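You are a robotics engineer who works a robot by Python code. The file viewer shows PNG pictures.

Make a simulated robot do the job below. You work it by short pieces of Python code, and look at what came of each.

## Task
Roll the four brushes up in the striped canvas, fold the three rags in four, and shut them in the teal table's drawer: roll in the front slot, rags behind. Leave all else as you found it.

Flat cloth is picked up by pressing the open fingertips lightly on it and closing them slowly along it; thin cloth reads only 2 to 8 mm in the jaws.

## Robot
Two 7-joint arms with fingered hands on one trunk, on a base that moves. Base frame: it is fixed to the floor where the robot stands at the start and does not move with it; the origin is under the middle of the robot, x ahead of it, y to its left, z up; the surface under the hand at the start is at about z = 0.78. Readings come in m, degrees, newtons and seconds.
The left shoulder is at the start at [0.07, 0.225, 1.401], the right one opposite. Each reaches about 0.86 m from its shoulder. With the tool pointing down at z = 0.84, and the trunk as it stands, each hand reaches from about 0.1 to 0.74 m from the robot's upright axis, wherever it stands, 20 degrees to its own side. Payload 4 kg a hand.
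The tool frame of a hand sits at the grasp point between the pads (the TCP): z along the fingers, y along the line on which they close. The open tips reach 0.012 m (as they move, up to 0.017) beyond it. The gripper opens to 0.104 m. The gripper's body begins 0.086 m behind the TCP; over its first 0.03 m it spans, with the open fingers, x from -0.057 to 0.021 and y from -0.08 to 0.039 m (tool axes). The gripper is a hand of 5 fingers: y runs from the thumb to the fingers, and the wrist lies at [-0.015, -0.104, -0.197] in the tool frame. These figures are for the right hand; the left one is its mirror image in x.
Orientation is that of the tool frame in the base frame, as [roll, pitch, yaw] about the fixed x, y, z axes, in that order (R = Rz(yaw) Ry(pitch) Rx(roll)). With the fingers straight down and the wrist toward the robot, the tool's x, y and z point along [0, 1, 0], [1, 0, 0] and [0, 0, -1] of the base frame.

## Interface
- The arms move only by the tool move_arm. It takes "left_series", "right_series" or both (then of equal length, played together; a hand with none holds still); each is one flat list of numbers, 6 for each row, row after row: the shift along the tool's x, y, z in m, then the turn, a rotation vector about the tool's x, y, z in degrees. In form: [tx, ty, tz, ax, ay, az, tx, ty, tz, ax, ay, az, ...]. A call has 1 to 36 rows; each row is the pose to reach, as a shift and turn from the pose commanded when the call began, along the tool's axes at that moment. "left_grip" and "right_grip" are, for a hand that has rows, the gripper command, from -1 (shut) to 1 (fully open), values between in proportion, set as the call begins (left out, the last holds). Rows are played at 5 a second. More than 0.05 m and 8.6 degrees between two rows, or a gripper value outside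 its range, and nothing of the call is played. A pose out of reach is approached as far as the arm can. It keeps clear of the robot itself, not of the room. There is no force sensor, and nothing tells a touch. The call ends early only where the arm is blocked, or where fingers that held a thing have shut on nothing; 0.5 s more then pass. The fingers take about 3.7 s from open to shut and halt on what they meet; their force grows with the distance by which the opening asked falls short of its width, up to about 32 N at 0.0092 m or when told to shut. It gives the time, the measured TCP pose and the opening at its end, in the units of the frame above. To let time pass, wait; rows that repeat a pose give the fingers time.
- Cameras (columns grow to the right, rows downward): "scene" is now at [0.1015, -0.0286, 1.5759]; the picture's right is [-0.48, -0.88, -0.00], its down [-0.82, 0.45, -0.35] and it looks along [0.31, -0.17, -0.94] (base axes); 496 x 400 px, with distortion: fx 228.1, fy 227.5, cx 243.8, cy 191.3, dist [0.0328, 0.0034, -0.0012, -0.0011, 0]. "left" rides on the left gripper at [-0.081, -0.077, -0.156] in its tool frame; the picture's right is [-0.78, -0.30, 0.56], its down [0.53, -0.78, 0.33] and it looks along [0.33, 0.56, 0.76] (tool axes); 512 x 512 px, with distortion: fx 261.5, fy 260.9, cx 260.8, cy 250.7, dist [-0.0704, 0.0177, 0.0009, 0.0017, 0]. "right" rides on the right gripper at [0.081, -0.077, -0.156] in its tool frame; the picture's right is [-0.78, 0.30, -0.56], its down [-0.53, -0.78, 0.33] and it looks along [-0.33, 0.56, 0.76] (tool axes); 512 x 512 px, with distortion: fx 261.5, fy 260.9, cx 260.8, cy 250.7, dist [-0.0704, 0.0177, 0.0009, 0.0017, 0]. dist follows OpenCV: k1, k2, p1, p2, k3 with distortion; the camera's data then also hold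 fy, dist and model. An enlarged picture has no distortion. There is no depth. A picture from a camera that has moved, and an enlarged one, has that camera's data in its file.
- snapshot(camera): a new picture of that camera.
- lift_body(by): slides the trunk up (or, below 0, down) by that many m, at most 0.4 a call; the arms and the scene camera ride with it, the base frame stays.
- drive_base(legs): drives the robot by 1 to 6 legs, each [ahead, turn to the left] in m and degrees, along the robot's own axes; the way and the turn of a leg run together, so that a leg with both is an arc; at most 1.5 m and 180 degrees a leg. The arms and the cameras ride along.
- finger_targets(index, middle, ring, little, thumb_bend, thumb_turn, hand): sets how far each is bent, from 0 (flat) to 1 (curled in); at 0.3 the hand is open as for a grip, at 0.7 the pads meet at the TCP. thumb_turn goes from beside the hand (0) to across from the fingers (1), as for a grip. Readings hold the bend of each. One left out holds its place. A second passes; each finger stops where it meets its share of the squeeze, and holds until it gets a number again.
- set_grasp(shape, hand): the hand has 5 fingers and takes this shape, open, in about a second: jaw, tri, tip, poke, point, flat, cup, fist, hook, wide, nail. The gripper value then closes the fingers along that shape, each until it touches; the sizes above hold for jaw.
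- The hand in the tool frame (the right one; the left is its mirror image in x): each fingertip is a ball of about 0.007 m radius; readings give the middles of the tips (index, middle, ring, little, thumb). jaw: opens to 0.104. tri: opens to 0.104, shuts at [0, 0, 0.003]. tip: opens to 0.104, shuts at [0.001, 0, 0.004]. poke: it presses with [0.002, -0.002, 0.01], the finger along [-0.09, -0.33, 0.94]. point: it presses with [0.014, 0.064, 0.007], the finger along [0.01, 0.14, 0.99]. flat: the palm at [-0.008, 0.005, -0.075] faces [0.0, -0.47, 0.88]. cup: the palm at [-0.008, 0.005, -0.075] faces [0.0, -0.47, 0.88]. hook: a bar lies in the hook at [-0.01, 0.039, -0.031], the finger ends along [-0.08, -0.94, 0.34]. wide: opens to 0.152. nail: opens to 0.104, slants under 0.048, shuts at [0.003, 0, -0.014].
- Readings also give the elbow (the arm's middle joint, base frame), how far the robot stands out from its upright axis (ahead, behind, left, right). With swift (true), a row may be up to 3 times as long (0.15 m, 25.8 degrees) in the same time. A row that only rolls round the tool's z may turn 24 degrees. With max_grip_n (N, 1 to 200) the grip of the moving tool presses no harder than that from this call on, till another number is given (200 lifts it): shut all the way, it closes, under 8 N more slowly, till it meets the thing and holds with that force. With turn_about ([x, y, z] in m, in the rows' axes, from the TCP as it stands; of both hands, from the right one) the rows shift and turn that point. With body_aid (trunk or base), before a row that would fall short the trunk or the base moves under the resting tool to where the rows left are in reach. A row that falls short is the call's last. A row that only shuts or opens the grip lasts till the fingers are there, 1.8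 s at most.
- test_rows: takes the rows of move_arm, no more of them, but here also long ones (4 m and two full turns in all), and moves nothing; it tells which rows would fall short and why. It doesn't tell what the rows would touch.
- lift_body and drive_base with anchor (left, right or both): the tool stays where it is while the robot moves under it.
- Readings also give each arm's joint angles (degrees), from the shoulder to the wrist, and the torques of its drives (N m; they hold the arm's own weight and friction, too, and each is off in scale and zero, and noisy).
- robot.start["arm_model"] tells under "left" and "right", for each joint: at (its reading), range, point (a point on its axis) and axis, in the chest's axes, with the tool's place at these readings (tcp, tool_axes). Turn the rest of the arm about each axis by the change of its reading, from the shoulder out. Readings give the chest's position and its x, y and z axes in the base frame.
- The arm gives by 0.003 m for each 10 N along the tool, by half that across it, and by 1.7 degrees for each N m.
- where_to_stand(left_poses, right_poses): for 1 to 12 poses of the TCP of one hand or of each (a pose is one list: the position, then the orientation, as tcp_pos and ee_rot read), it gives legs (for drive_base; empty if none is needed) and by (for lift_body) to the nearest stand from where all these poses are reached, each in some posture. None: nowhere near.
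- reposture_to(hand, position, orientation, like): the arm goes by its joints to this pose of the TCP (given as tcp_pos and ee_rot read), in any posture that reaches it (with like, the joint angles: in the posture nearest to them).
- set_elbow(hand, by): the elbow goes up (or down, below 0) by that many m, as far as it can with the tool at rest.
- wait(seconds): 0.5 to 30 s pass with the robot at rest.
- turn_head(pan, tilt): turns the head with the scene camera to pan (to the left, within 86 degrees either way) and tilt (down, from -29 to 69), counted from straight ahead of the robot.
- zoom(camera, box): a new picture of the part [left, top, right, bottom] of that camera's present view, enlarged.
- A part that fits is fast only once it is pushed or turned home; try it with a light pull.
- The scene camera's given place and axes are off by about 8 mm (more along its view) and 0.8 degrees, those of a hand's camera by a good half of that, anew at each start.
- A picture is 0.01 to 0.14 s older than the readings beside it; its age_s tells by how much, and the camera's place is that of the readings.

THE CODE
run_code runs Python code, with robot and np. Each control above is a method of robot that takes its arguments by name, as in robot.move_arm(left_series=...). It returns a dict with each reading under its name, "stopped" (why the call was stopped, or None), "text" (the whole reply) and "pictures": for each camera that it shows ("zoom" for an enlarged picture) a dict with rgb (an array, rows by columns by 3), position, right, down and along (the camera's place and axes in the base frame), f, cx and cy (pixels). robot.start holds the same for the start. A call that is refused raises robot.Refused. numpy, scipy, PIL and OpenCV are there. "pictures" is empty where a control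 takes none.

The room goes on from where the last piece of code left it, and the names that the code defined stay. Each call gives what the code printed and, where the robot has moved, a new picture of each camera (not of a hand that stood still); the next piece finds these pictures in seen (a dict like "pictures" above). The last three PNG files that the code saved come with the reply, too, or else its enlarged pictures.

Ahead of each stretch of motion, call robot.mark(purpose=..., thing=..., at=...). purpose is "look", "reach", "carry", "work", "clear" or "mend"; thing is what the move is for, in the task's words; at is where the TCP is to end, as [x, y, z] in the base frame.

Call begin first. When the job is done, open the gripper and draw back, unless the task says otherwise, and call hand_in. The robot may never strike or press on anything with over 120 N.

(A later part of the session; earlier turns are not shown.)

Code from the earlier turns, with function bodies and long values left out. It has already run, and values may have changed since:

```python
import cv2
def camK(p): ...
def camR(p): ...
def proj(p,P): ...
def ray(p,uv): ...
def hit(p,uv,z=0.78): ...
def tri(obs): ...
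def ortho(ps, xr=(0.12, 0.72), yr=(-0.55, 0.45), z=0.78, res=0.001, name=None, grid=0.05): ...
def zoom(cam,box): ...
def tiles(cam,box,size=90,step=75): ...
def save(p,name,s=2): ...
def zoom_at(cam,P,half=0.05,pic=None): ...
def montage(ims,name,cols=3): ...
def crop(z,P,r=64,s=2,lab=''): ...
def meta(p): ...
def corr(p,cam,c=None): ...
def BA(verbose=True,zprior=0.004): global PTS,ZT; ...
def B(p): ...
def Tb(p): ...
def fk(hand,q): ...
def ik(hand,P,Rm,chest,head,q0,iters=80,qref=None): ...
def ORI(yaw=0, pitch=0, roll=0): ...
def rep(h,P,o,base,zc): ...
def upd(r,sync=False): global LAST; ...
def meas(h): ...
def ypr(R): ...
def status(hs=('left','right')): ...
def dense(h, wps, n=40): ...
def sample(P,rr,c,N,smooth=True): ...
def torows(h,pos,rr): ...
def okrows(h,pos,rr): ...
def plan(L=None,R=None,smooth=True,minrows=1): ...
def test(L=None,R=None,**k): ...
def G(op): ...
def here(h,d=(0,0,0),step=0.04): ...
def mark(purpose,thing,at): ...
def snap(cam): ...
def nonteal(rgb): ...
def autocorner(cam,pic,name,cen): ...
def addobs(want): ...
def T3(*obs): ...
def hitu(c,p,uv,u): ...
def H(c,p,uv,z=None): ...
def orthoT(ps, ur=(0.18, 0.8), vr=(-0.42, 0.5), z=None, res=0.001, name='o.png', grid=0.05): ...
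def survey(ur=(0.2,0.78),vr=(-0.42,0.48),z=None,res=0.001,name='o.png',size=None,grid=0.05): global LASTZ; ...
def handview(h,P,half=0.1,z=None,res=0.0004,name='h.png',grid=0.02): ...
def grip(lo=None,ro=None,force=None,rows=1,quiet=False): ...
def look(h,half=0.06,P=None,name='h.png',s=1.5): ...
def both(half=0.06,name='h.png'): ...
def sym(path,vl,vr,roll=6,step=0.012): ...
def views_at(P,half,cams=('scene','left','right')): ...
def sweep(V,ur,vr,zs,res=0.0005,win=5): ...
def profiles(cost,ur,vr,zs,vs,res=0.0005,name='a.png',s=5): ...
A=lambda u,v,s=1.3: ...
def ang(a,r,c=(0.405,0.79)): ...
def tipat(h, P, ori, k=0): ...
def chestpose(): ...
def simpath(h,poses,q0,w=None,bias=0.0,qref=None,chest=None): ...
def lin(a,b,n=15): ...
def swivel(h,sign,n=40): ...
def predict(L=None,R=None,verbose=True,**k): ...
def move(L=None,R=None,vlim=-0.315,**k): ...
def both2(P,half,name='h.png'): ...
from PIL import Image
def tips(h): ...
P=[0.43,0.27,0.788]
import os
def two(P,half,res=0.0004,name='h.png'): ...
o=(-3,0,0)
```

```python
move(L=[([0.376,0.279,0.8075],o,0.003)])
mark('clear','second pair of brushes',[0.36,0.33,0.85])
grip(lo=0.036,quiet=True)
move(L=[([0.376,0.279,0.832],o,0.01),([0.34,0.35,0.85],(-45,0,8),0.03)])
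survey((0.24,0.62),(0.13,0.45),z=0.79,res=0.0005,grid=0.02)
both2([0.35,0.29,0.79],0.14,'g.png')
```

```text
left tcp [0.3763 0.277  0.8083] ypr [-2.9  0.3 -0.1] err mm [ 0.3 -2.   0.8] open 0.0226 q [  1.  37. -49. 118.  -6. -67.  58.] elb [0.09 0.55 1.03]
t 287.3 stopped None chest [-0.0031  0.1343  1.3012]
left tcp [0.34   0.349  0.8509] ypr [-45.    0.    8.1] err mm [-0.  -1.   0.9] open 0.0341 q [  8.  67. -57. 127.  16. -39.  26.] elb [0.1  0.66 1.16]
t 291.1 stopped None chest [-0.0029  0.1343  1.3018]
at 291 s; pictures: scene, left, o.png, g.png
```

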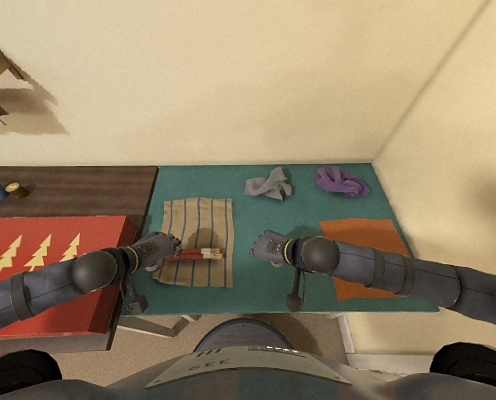

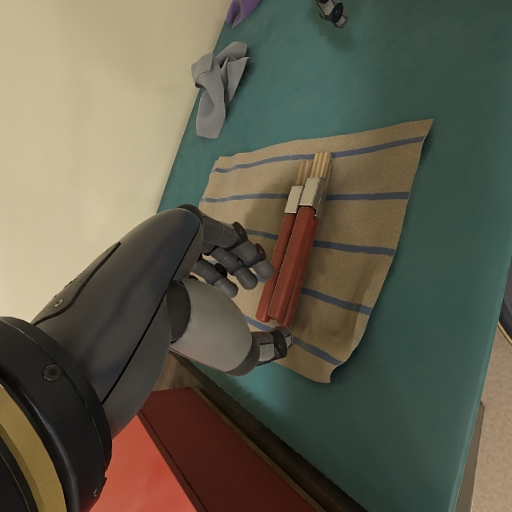

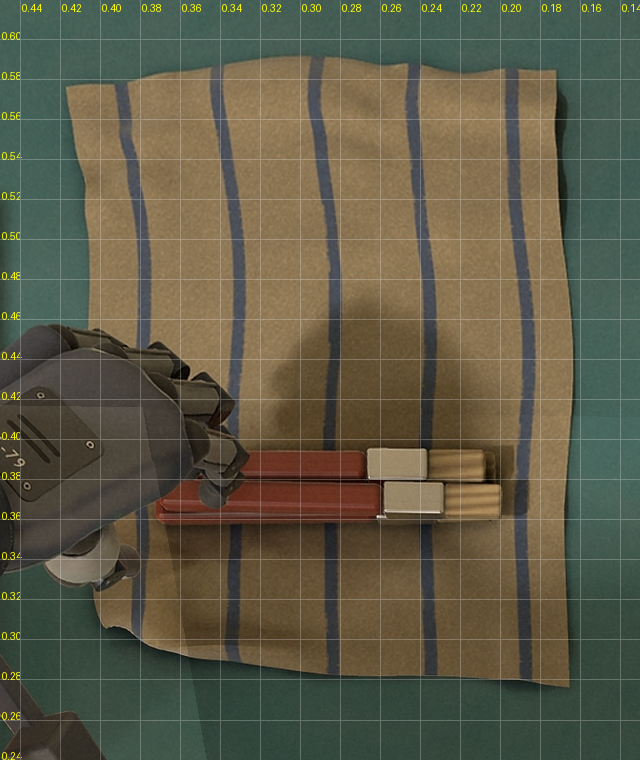

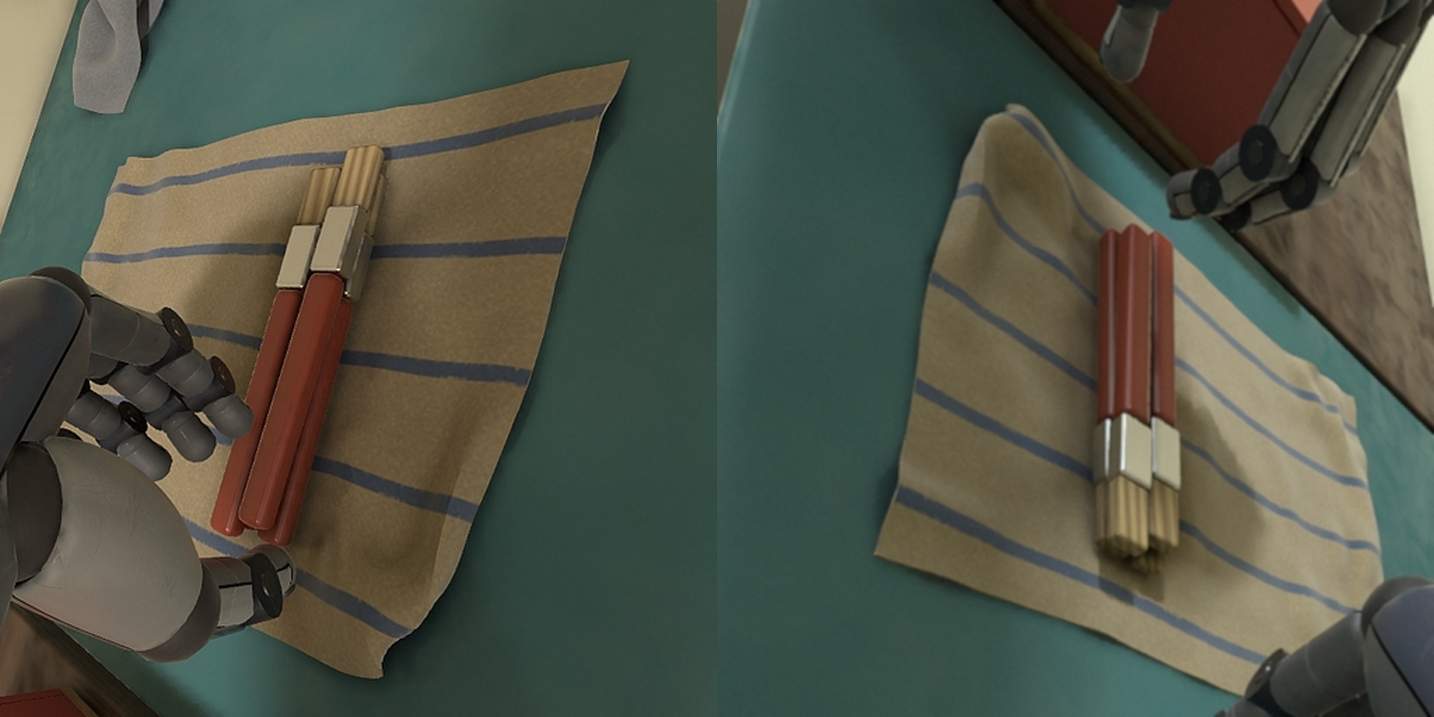

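```python
both2([0.305,0.37,0.79],0.05,'g.png')
two([0.31,0.35,0.782],0.07,res=0.00025)
print(Tb(corr(snap('left'),'left')['position']) if isinstance(corr(snap('left'),'left'),dict) else '')
```

```text
[0.2147 0.3296 0.9962]
at 291 s; pictures: g.png, h.png
```

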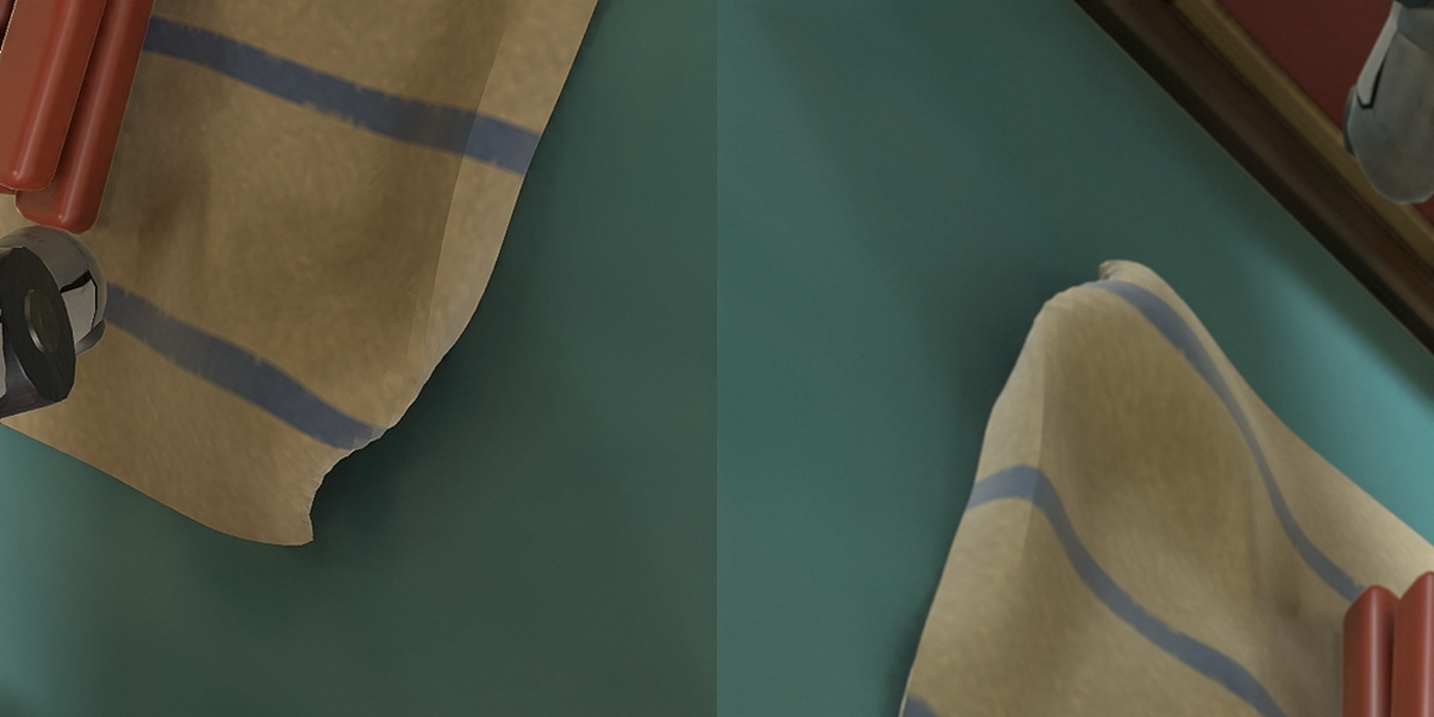

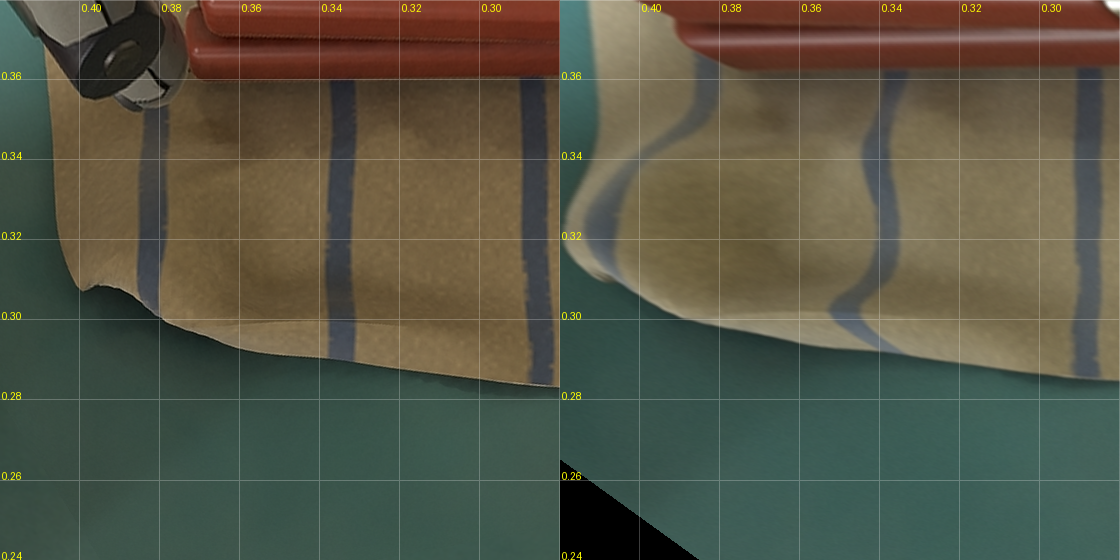

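```python
mark('reach','striped canvas',[0.3085,0.375,0.792])
upd(robot.set_grasp(shape='tip',hand='left'))
oL=(-100,0,25);oR=(90,0,-25)
L=[([0.315,0.372,0.835],(-85,0,20),0.03),([0.3075,0.376,0.815],oL,0.012)]
R=[([0.30,0.17,0.835],(85,0,-20),0.03),([0.290,0.194,0.808],oR,0.012)]
predict(L,R)
move(L,R,lo=0.032,ro=0.032,minrows=10)
print(tips('left')[[0,4]].round(4),tips('right')[[0,4]].round(4))
both(0.07)
```

```text
left end q [  47.   75. -107.  115.  109.   -7. -109.] elbow end [0.14 0.67 1.22] v range [0.66  0.675] zmin 1.167 wrist v min 0.42 wrist zmin 1.0
right end q [ 25.  26. -88. 112.   2. -49.  -2.] elbow end [ 0.19 -0.22  1.03] v range [-0.302 -0.218] zmin 1.025 wrist v min -0.007 wrist zmin 0.993
left tcp [0.3078 0.3743 0.8156] ypr [-100.    -0.1   25.2] err mm [ 0.3 -1.7  0.6] open 0.031 q [  44.   75. -104.  115.  106.   -8. -107.] elb [0.14 0.67 1.22]
right tcp [0.2904 0.194  0.8075] ypr [ 90.2   0.1 -25.1] err mm [ 0.4 -0.  -0.5] open 0.0313 q [ 25.  26. -88. 112.   2. -49.  -2.] elb [ 0.2  -0.22  1.02]
t 295.4 stopped None chest [-0.0029  0.1344  1.3011]
[[0.3061 0.3515 0.8122]
 [0.3122 0.3978 0.8129]] [[0.2915 0.2176 0.8042]
 [0.292  0.1698 0.804 ]]
at 295 s; pictures: scene, right, left, h.png
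```

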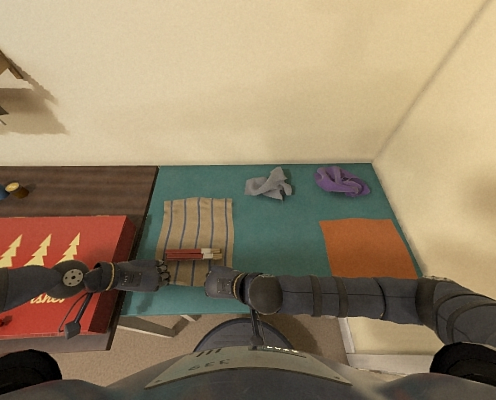

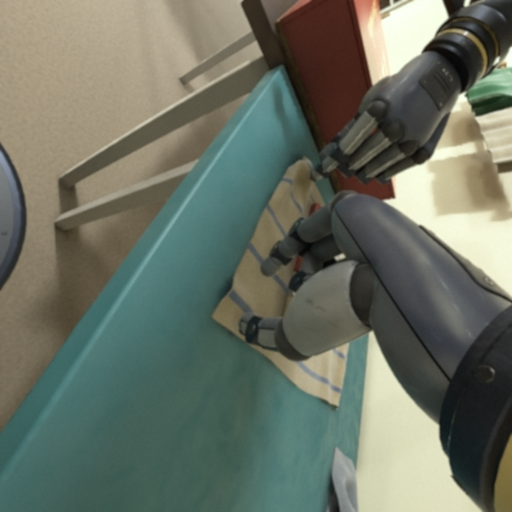

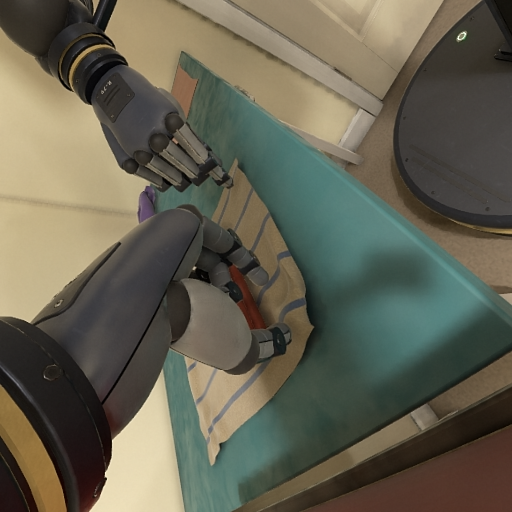

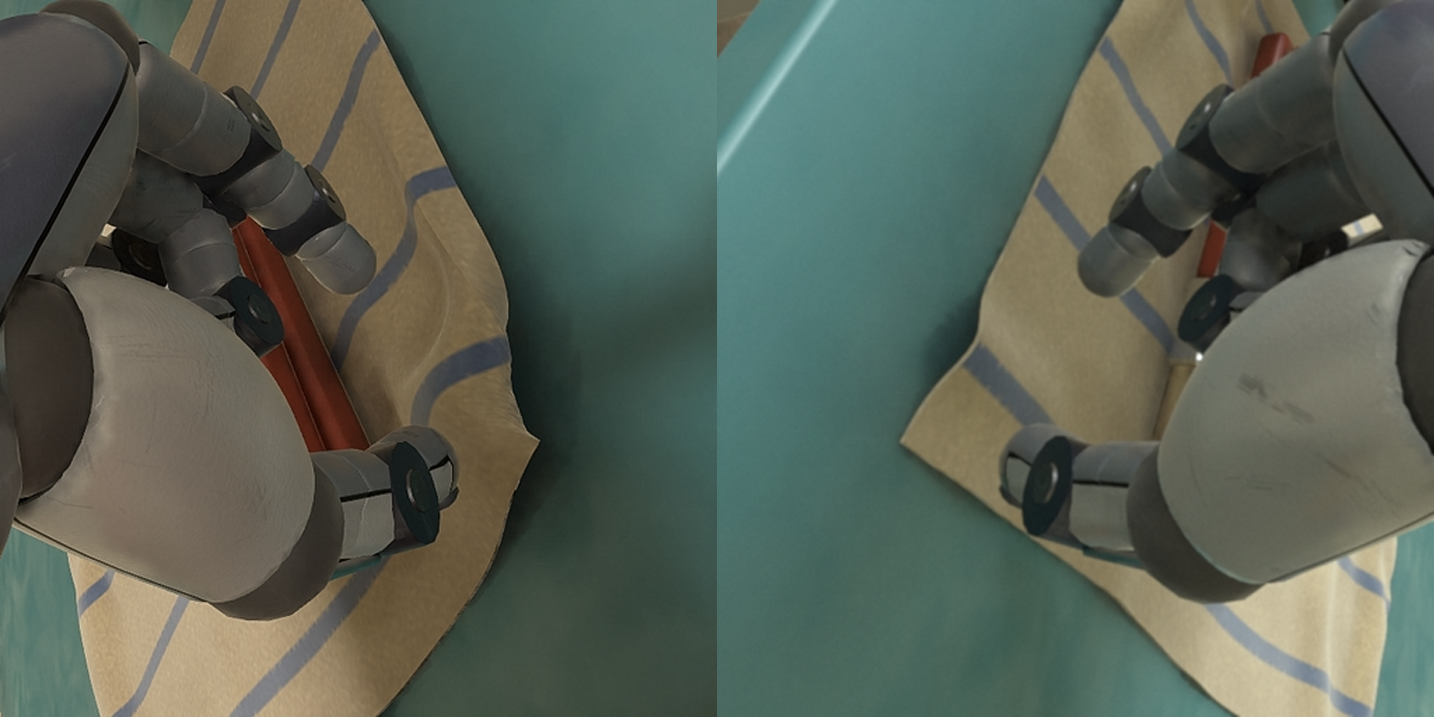

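```python
handview('left',[0.31,0.37,0.782],0.06,res=0.0002,name='a.png');handview('right',[0.30,0.19,0.782],0.06,res=0.0002,name='b.png')
ims=[np.array(Image.open(n).convert('RGB')) for n in('a.png','b.png')];os.remove('a.png');os.remove('b.png');montage(ims,'h.png',2)
look('right',0.05,P=[0.305,0.38,0.79],name='g.png')
print(Tb(corr(snap('left'),'left')['position']),Tb(corr(snap('right'),'right')['position']))
```

```text
[0.1823 0.4727 0.9242] [0.1544 0.1136 0.9123]
at 295 s; pictures: h.png, g.png
```

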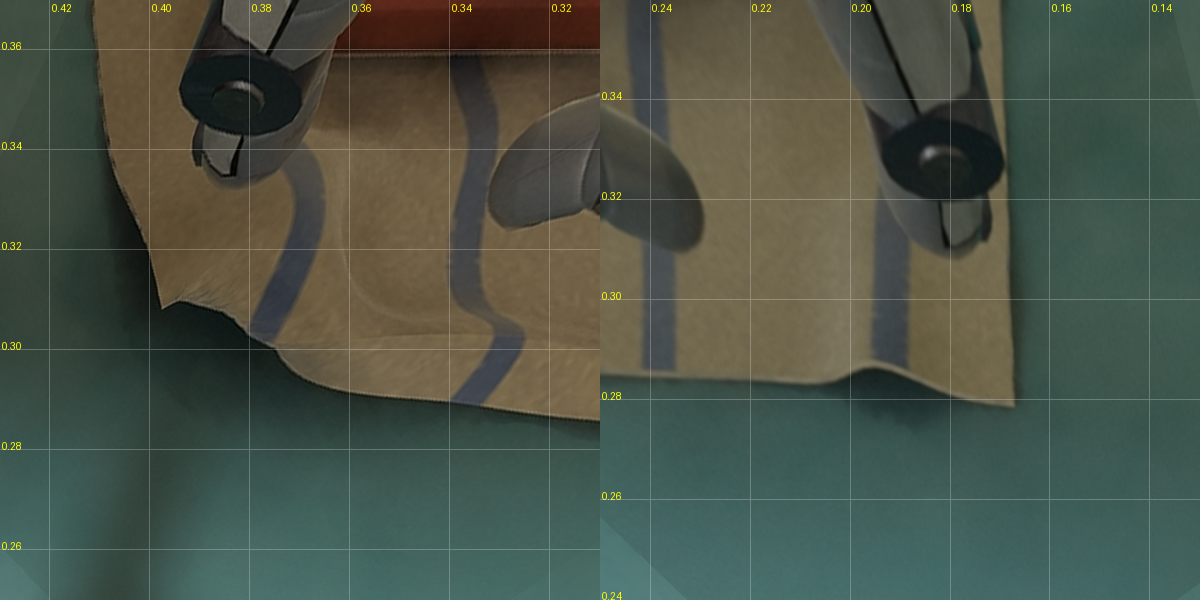

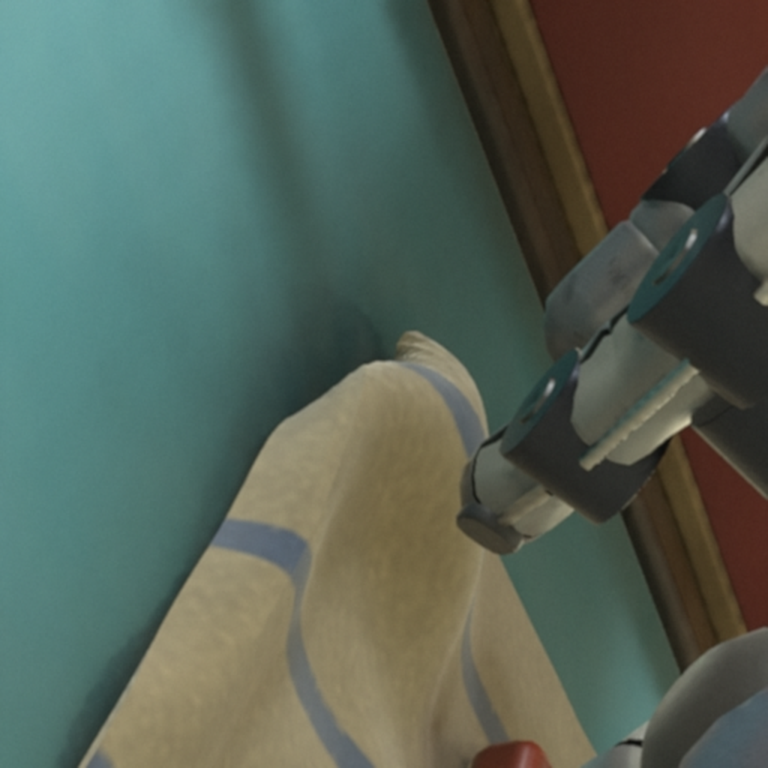

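```python
move(L=[([0.302,0.374,0.803],oL,0.008),([0.308,0.374,0.7915],oL,0.005)],R=[([0.291,0.198,0.798],oR,0.008),([0.2915,0.198,0.7915],oR,0.005)])
print(tips('left')[[0,4]].round(4),tips('right')[[0,4]].round(4))
both(0.06)
```

```text
left tcp [0.3072 0.3723 0.7927] ypr [-100.    -0.1   25.1] err mm [-0.8 -1.7  1.2] open 0.0307 q [  37.   72.  -98.  111.  111.   -8. -114.] elb [0.14 0.67 1.2 ]
right tcp [0.2907 0.1975 0.7924] ypr [ 90.2   0.1 -25.1] err mm [-0.8 -0.5  0.9] open 0.0313 q [ 24.  25. -88. 109.   1. -47.  -2.] elb [ 0.19 -0.21  1.02]
t 297.0 stopped None chest [-0.0035  0.1344  1.3012]
[[0.3054 0.3494 0.7893]
 [0.3115 0.3958 0.79  ]] [[0.2918 0.2211 0.7891]
 [0.2923 0.1733 0.7889]]
at 297 s; pictures: scene, right, left, h.png
```

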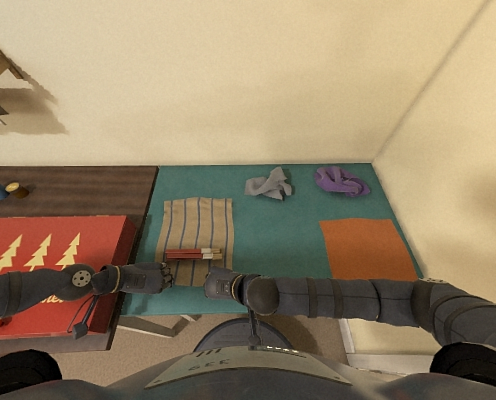

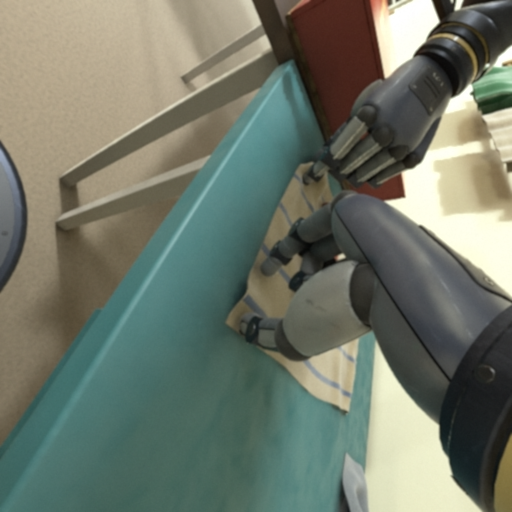

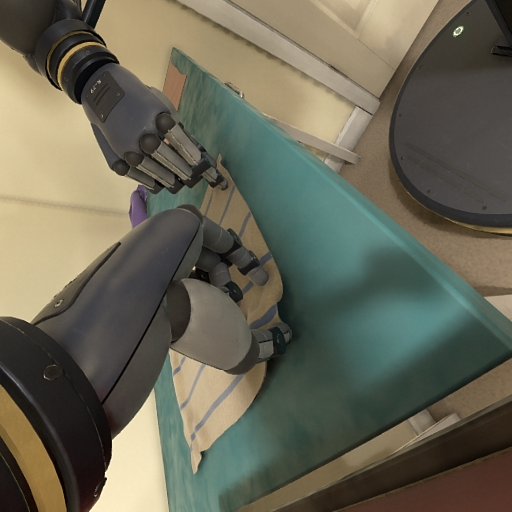

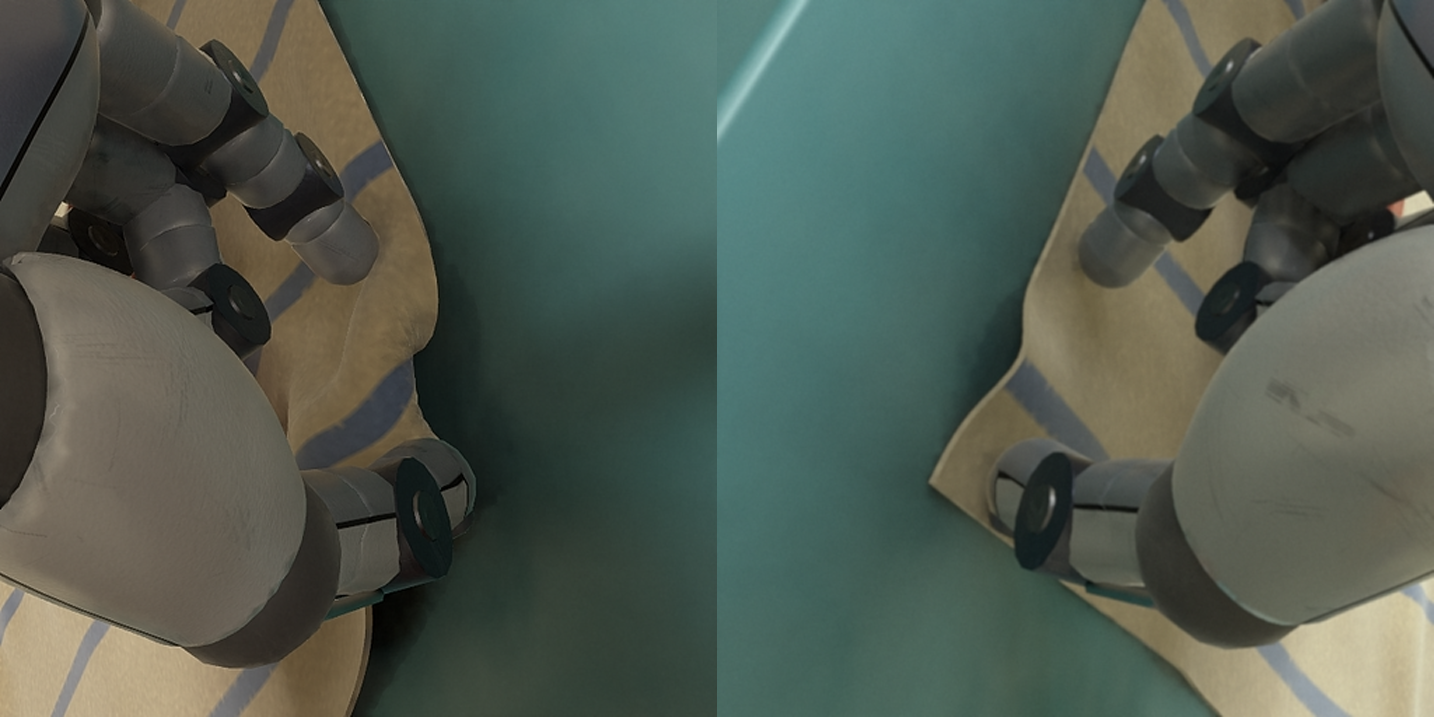

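```python
handview('left',[0.315,0.37,0.782],0.05,res=0.00016,name='a.png',grid=0.01);b=look('right',0.04,P=[0.305,0.38,0.79],name=None)['rgb']
ims=[np.array(Image.open('a.png').convert('RGB')),cv2.resize(b,(625,625))];os.remove('a.png');montage(ims,'h.png',2)
```

```text
at 297 s; pictures: h.png
```

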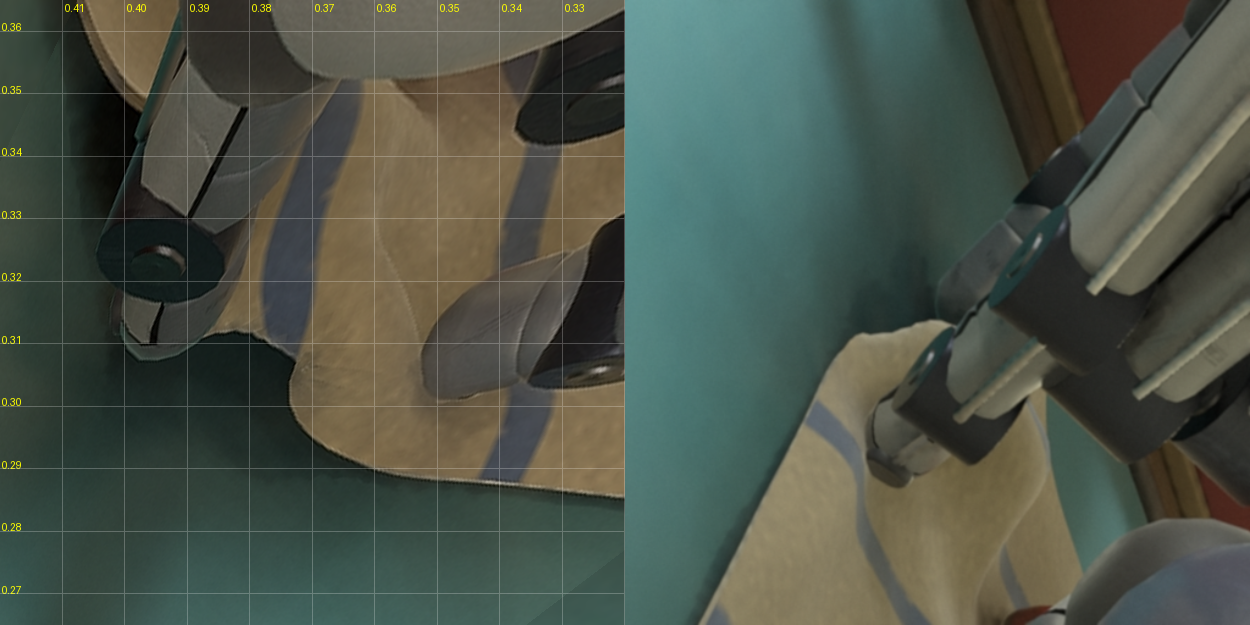

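```python
mark('mend','striped canvas',[0.301,0.349,0.792])
oL=(-95,0,25)
move(L=[([0.306,0.374,0.806],(-100,0,25),0.008),([0.301,0.3495,0.806],oL,0.01),([0.3005,0.3495,0.7912],oL,0.006)],lo=0.027)
print(tips('left')[[0,4]].round(4))
handview('left',[0.315,0.36,0.782],0.05,res=0.00016,name='a.png',grid=0.01);b=look('right',0.05,P=[0.305,0.36,0.79],name=None)['rgb']
ims=[np.array(Image.open('a.png').convert('RGB')),cv2.resize(b,(625,625))];os.remove('a.png');montage(ims,'h.png',2)
```

```text
STOPPED stopped in row 5 (left hand): the held thing left the tool; the commanded pose is now the measured one
t: 298.8
left_tcp_pos: [0.3573, 0.298, 0.807]
left_ee_rot: [179.8, -24.8, -16.5]
left_opening: 0.0267
left_shape: tip
left_bend: [0.59, 0.93, 0.95, 0.96, 0.6, 1.0]
left_fingertips: [[-0.0001, 0.0212, 0.004], [0.0077, -0.0043, -0.0479], [0.0251, -0.0061, -0.0549], [0.0364, -0.0083, -0.0623], [-0.0002, -0.0214, 0.0025]]
left_joint angles: [29.1, 72.2, -89.0, 116.0, 65.0, -8.7, -66.3]
left_joint torques: [5.68, 8.35, 3.63, 4.29, 0.13, 0.82, 0.02]
left_elbow: [0.237, 0.636, 1.197]
right_tcp_pos: [0.
left tcp [0.302  0.3539 0.807 ] ypr [-96.9  -0.2  24.8] err mm [ 1.5  4.4 15.8] open 0.0267 q [ 29.  72. -89. 116.  65.  -9. -66.] elb [0.13 0.67 1.2 ]
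t 298.8 stopped stopped in row 5 (left hand): the held thing left the tool; the commanded pose is now the measured one chest [-0.0033  0.1346  1.3018]
Traceback (most recent call last):
  File "code101", line 3, in <module>
    move(L=[([0.306,0.374,0.806],(-100,0,25),0.008),([0.301,0.3495,0.806],oL,0.01),([0.3005,0.3495,0.7912],oL,0.006)],lo=0.027)
    ~~~~^^^^^^^^^^^^^^^^^^^^^^^^^^^^^^^^^^^^^^^^^^^^^^^^^^^^^^^^^^^^^^^^^^^^^^^^^^^^^^^^^^^^^^^^^^^^^^^^^^^^^^^^^^^^^^^^^^^^^^^
  File "code60", line 29, in move
    return _move2(L,R,**k)
  File "code18", line 14, in move
    r=_move(L,R,**k)
  File "code9", line 78, in move
    raise RuntimeError('stopped')
RuntimeError: stopped
at 299 s; pictures: scene, right, left
```

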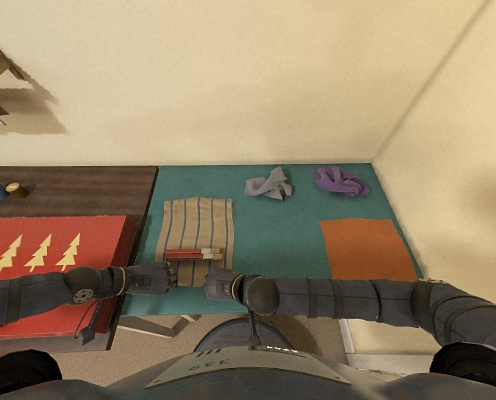

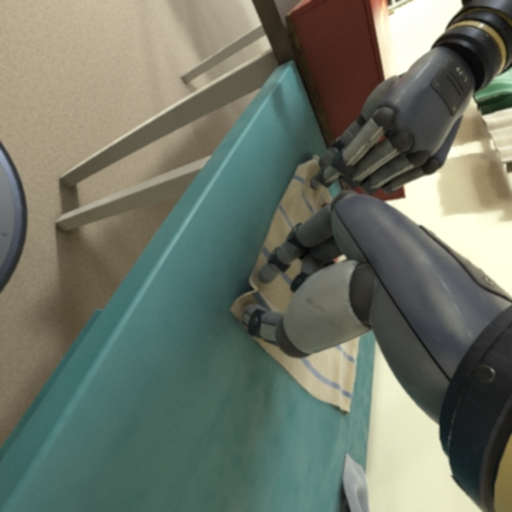

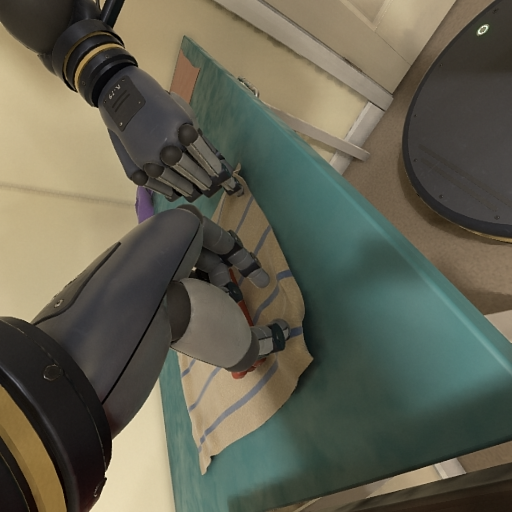

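```python
status()
print(tips('left')[[0,4]].round(4),tips('right')[[0,4]].round(4))
both(0.06)
```

```text
left tcp [0.302  0.3539 0.807 ] ypr [-96.9  -0.2  24.8] err mm [0. 0. 0.] open 0.0267 q [ 29.  72. -89. 116.  65.  -9. -66.] elb [0.13 0.67 1.2 ]
right tcp [0.2904 0.1979 0.792 ] ypr [ 90.2   0.1 -25.1] err mm [-1.1 -0.1  0.5] open 0.0223 q [ 24.  25. -88. 109.   1. -47.  -2.] elb [ 0.19 -0.21  1.02]
t 298.8 stopped stopped in row 5 (left hand): the held thing left the tool; the commanded pose is now the measured one chest [-0.0033  0.1346  1.3018]
[[0.301  0.3327 0.8034]
 [0.3054 0.3751 0.8046]] [[0.2919 0.2141 0.7884]
 [0.2917 0.1801 0.7906]]
at 299 s; pictures: h.png
```

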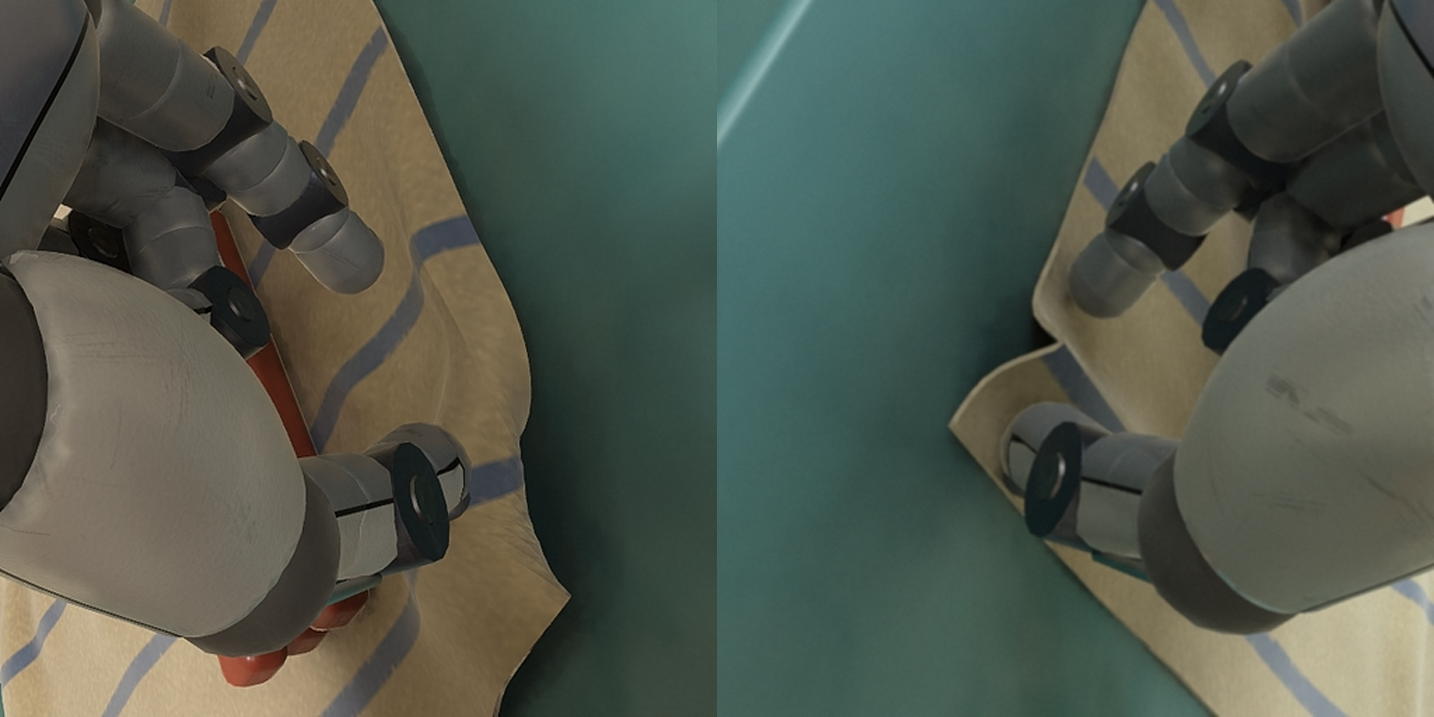

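```python
handview('left',[0.315,0.37,0.782],0.05,res=0.00016,name='a.png',grid=0.01);b=look('right',0.05,P=[0.305,0.37,0.79],name=None)['rgb']
ims=[np.array(Image.open('a.png').convert('RGB')),cv2.resize(b,(625,625))];os.remove('a.png');montage(ims,'h.png',2)
```

```text
at 299 s; pictures: h.png
```

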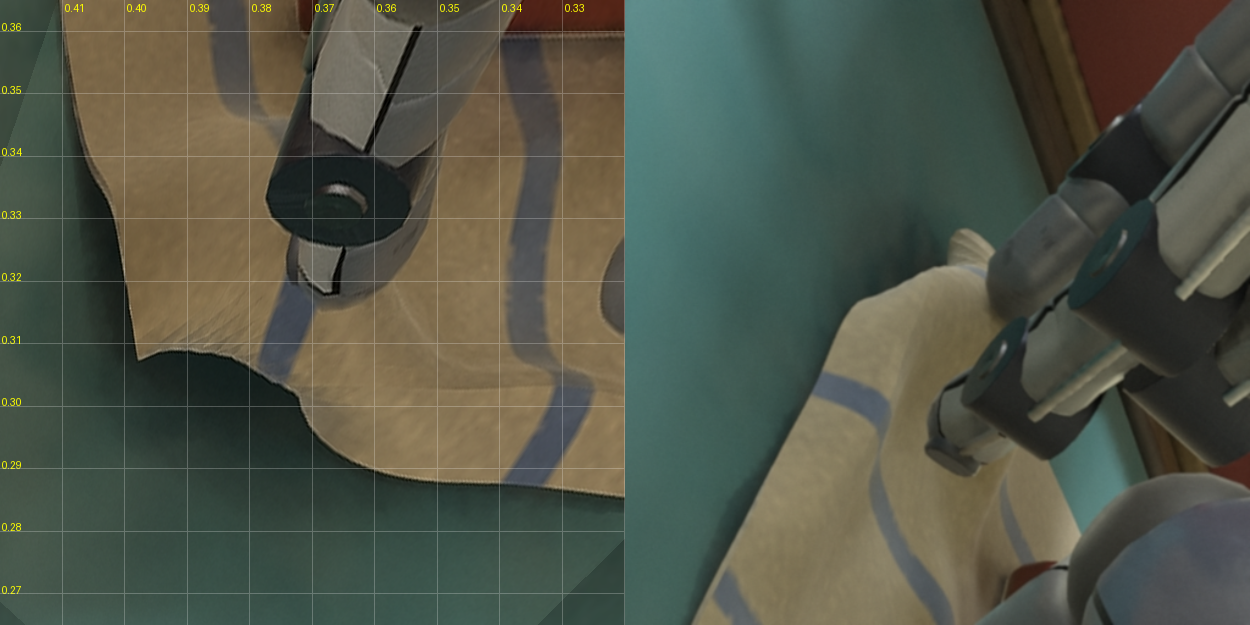

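```python
oL=(-95,0,25)
move(L=[([0.3005,0.3475,0.7912],oL,0.006)],quiet=True)
print(tips('left')[[0,4]].round(4))
mark('work','striped canvas',[0.30,0.334,0.792])
move(L=[([0.2995,0.335,0.7912],oL,0.003)],R=[([0.2915,0.207,0.7915],oR,0.003)],lo=0,ro=0,force=10,minrows=6)
print(tips('left')[[0,4]].round(4),tips('right')[[0,4]].round(4))
both(0.06)
```

```text
[[0.3001 0.3263 0.7888]
 [0.3041 0.3686 0.79  ]]
left tcp [0.2996 0.3345 0.7927] ypr [-95.   -0.2  25.1] err mm [ 0.1 -0.5  1.5] open 0.0 q [ 16.  68. -76. 115.  49. -12. -53.] elb [0.11 0.66 1.17]
right tcp [0.2906 0.2063 0.7921] ypr [ 90.2   0.1 -25.1] err mm [-0.9 -0.7  0.6] open 0.0084 q [ 24.  24. -88. 108.   1. -48.  -2.] elb [ 0.19 -0.2   1.02]
t 301.7 stopped None chest [-0.0035  0.1343  1.3018]
[[0.2993 0.3324 0.7882]
 [0.3029 0.3399 0.7917]] [[0.2903 0.2129 0.7892]
 [0.2902 0.1981 0.7907]]
at 302 s; pictures: scene, right, left, h.png
```

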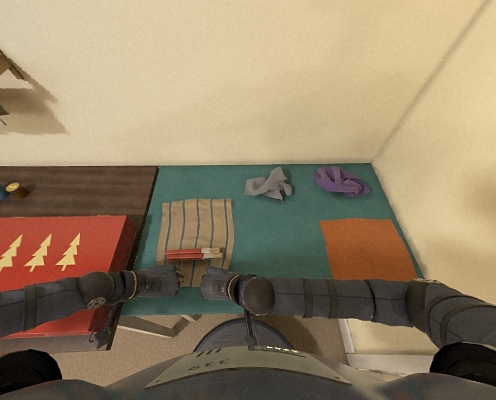

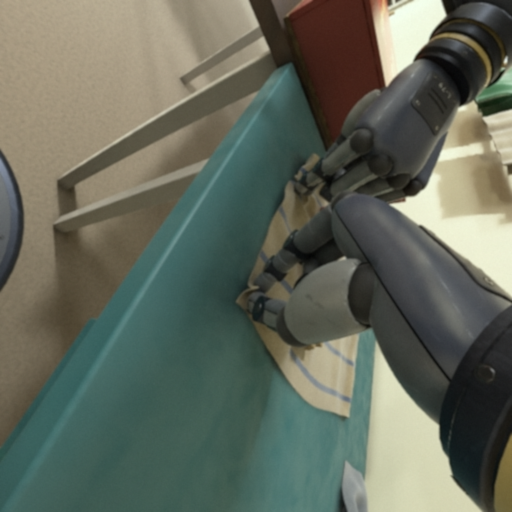

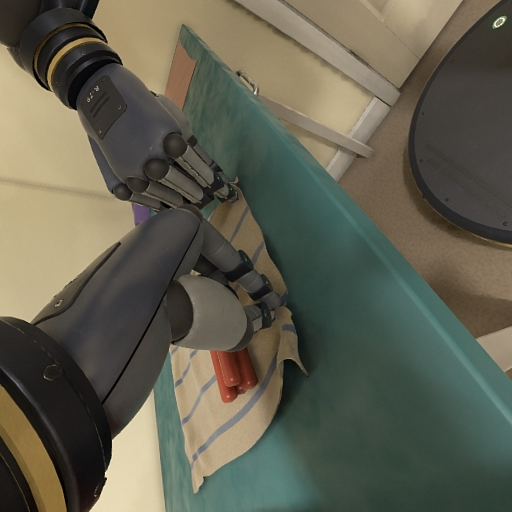

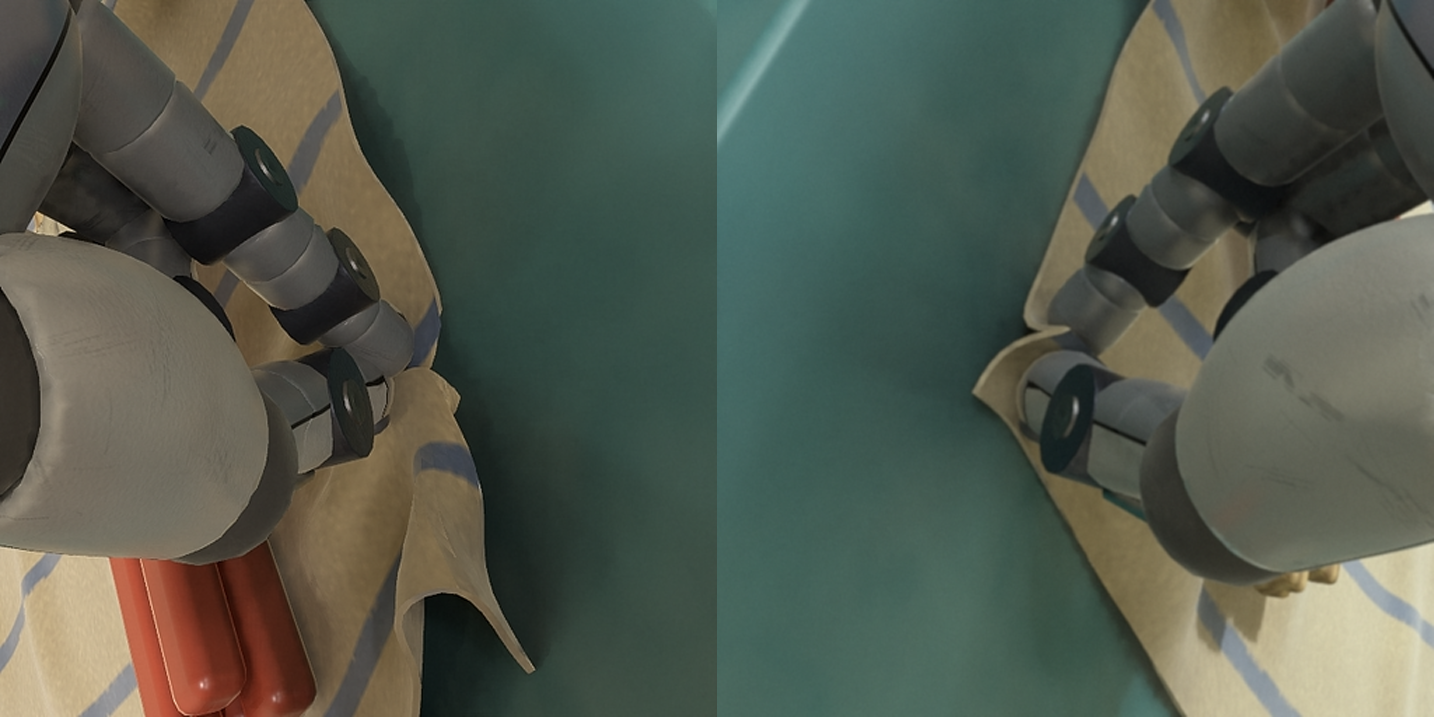

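```python
def flap(th,rL,rR,lean,vL=0.335,vR=0.207,F=(0.3605,0.783),step=0.008,pit=0):
    out=[]
    for r,v,y,s in((rL,vL,-92,1),(rR,vR,90,-1)):
        t=np.array([F[0]-r*np.cos(np.radians(th)),v,F[1]+r*np.sin(np.radians(th))])
        p=t+0.004*np.array([-np.sin(np.radians(lean)),0,np.cos(np.radians(lean))])
        out.append((p,(y,pit,s*lean),step))
    return out
W=[flap(22,0.059,0.067,20),flap(45,0.058,0.066,10)]
mark('work','striped canvas',[0.40,0.27,0.815])
move(L=[w[0] for w in W],R=[w[1] for w in W])
print(tips('left')[[0,4]].round(4),tips('right')[[0,4]].round(4))
both(0.08)
```

```text
left tcp [0.3186 0.3346 0.8278] ypr [-91.9   0.   10. ] err mm [-0.2 -0.4 -0.2] open 0.0 q [ 30.  68. -77. 116.  76. -30. -59.] elb [0.14 0.66 1.18]
right tcp [0.3126 0.2068 0.8341] ypr [ 90.2   0.  -10.2] err mm [-0.5 -0.2  0.5] open 0.0081 q [ 36.  24. -86. 110.  32. -51.  -7.] elb [ 0.25 -0.2   1.05]
t 304.4 stopped None chest [-0.0032  0.1346  1.3018]
[[0.3165 0.3315 0.8234]
 [0.3228 0.3388 0.8266]] [[0.3116 0.2134 0.8314]
 [0.3122 0.1971 0.8318]]
at 305 s; pictures: scene, right, left, h.png
```

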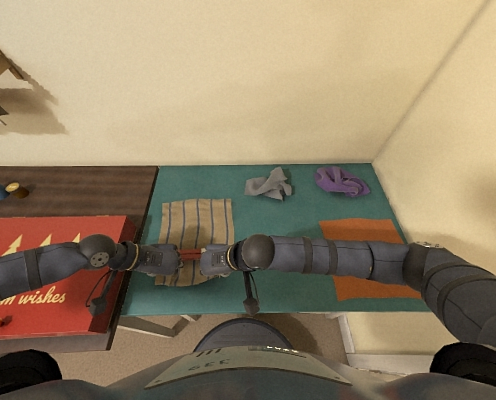

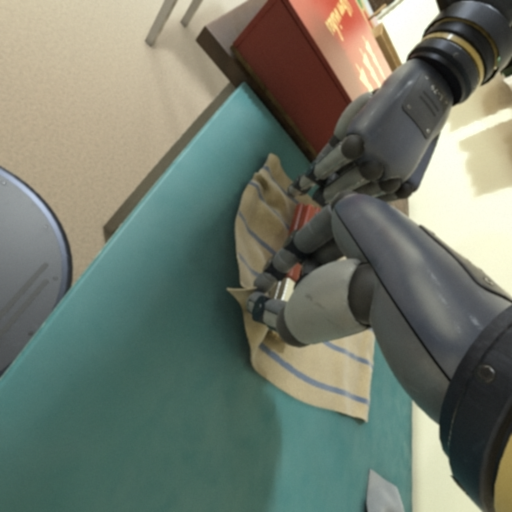

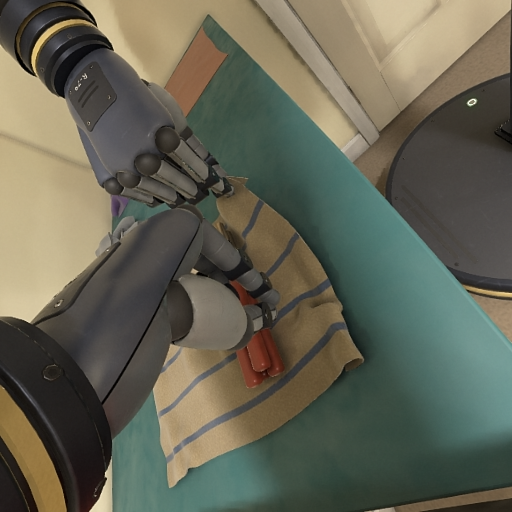

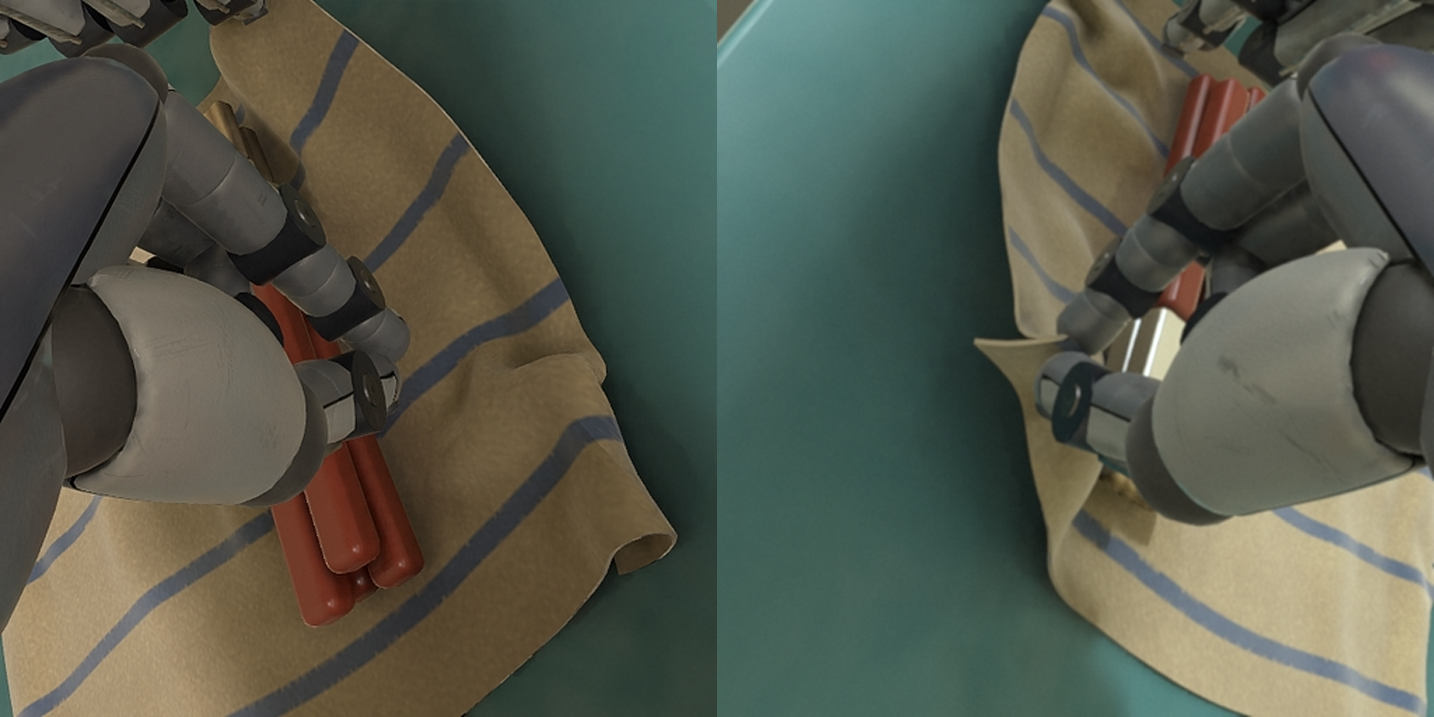

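```python
handview('left',[0.325,0.35,0.782],0.07,res=0.0002,name='a.png',grid=0.01);handview('right',[0.325,0.35,0.782],0.07,res=0.0002,name='b.png',grid=0.01)
ims=[np.array(Image.open(n).convert('RGB')) for n in('a.png','b.png')];os.remove('a.png');os.remove('b.png');montage(ims,'h.png',2)
both2([0.31,0.36,0.79],0.06,'g.png')
print(Tb(corr(snap('left'),'left')['position']),Tb(corr(snap('right'),'right')['position']))
```

```text
[0.2136 0.4127 0.9695] [0.2082 0.1264 0.9703]
at 305 s; pictures: h.png, g.png
```

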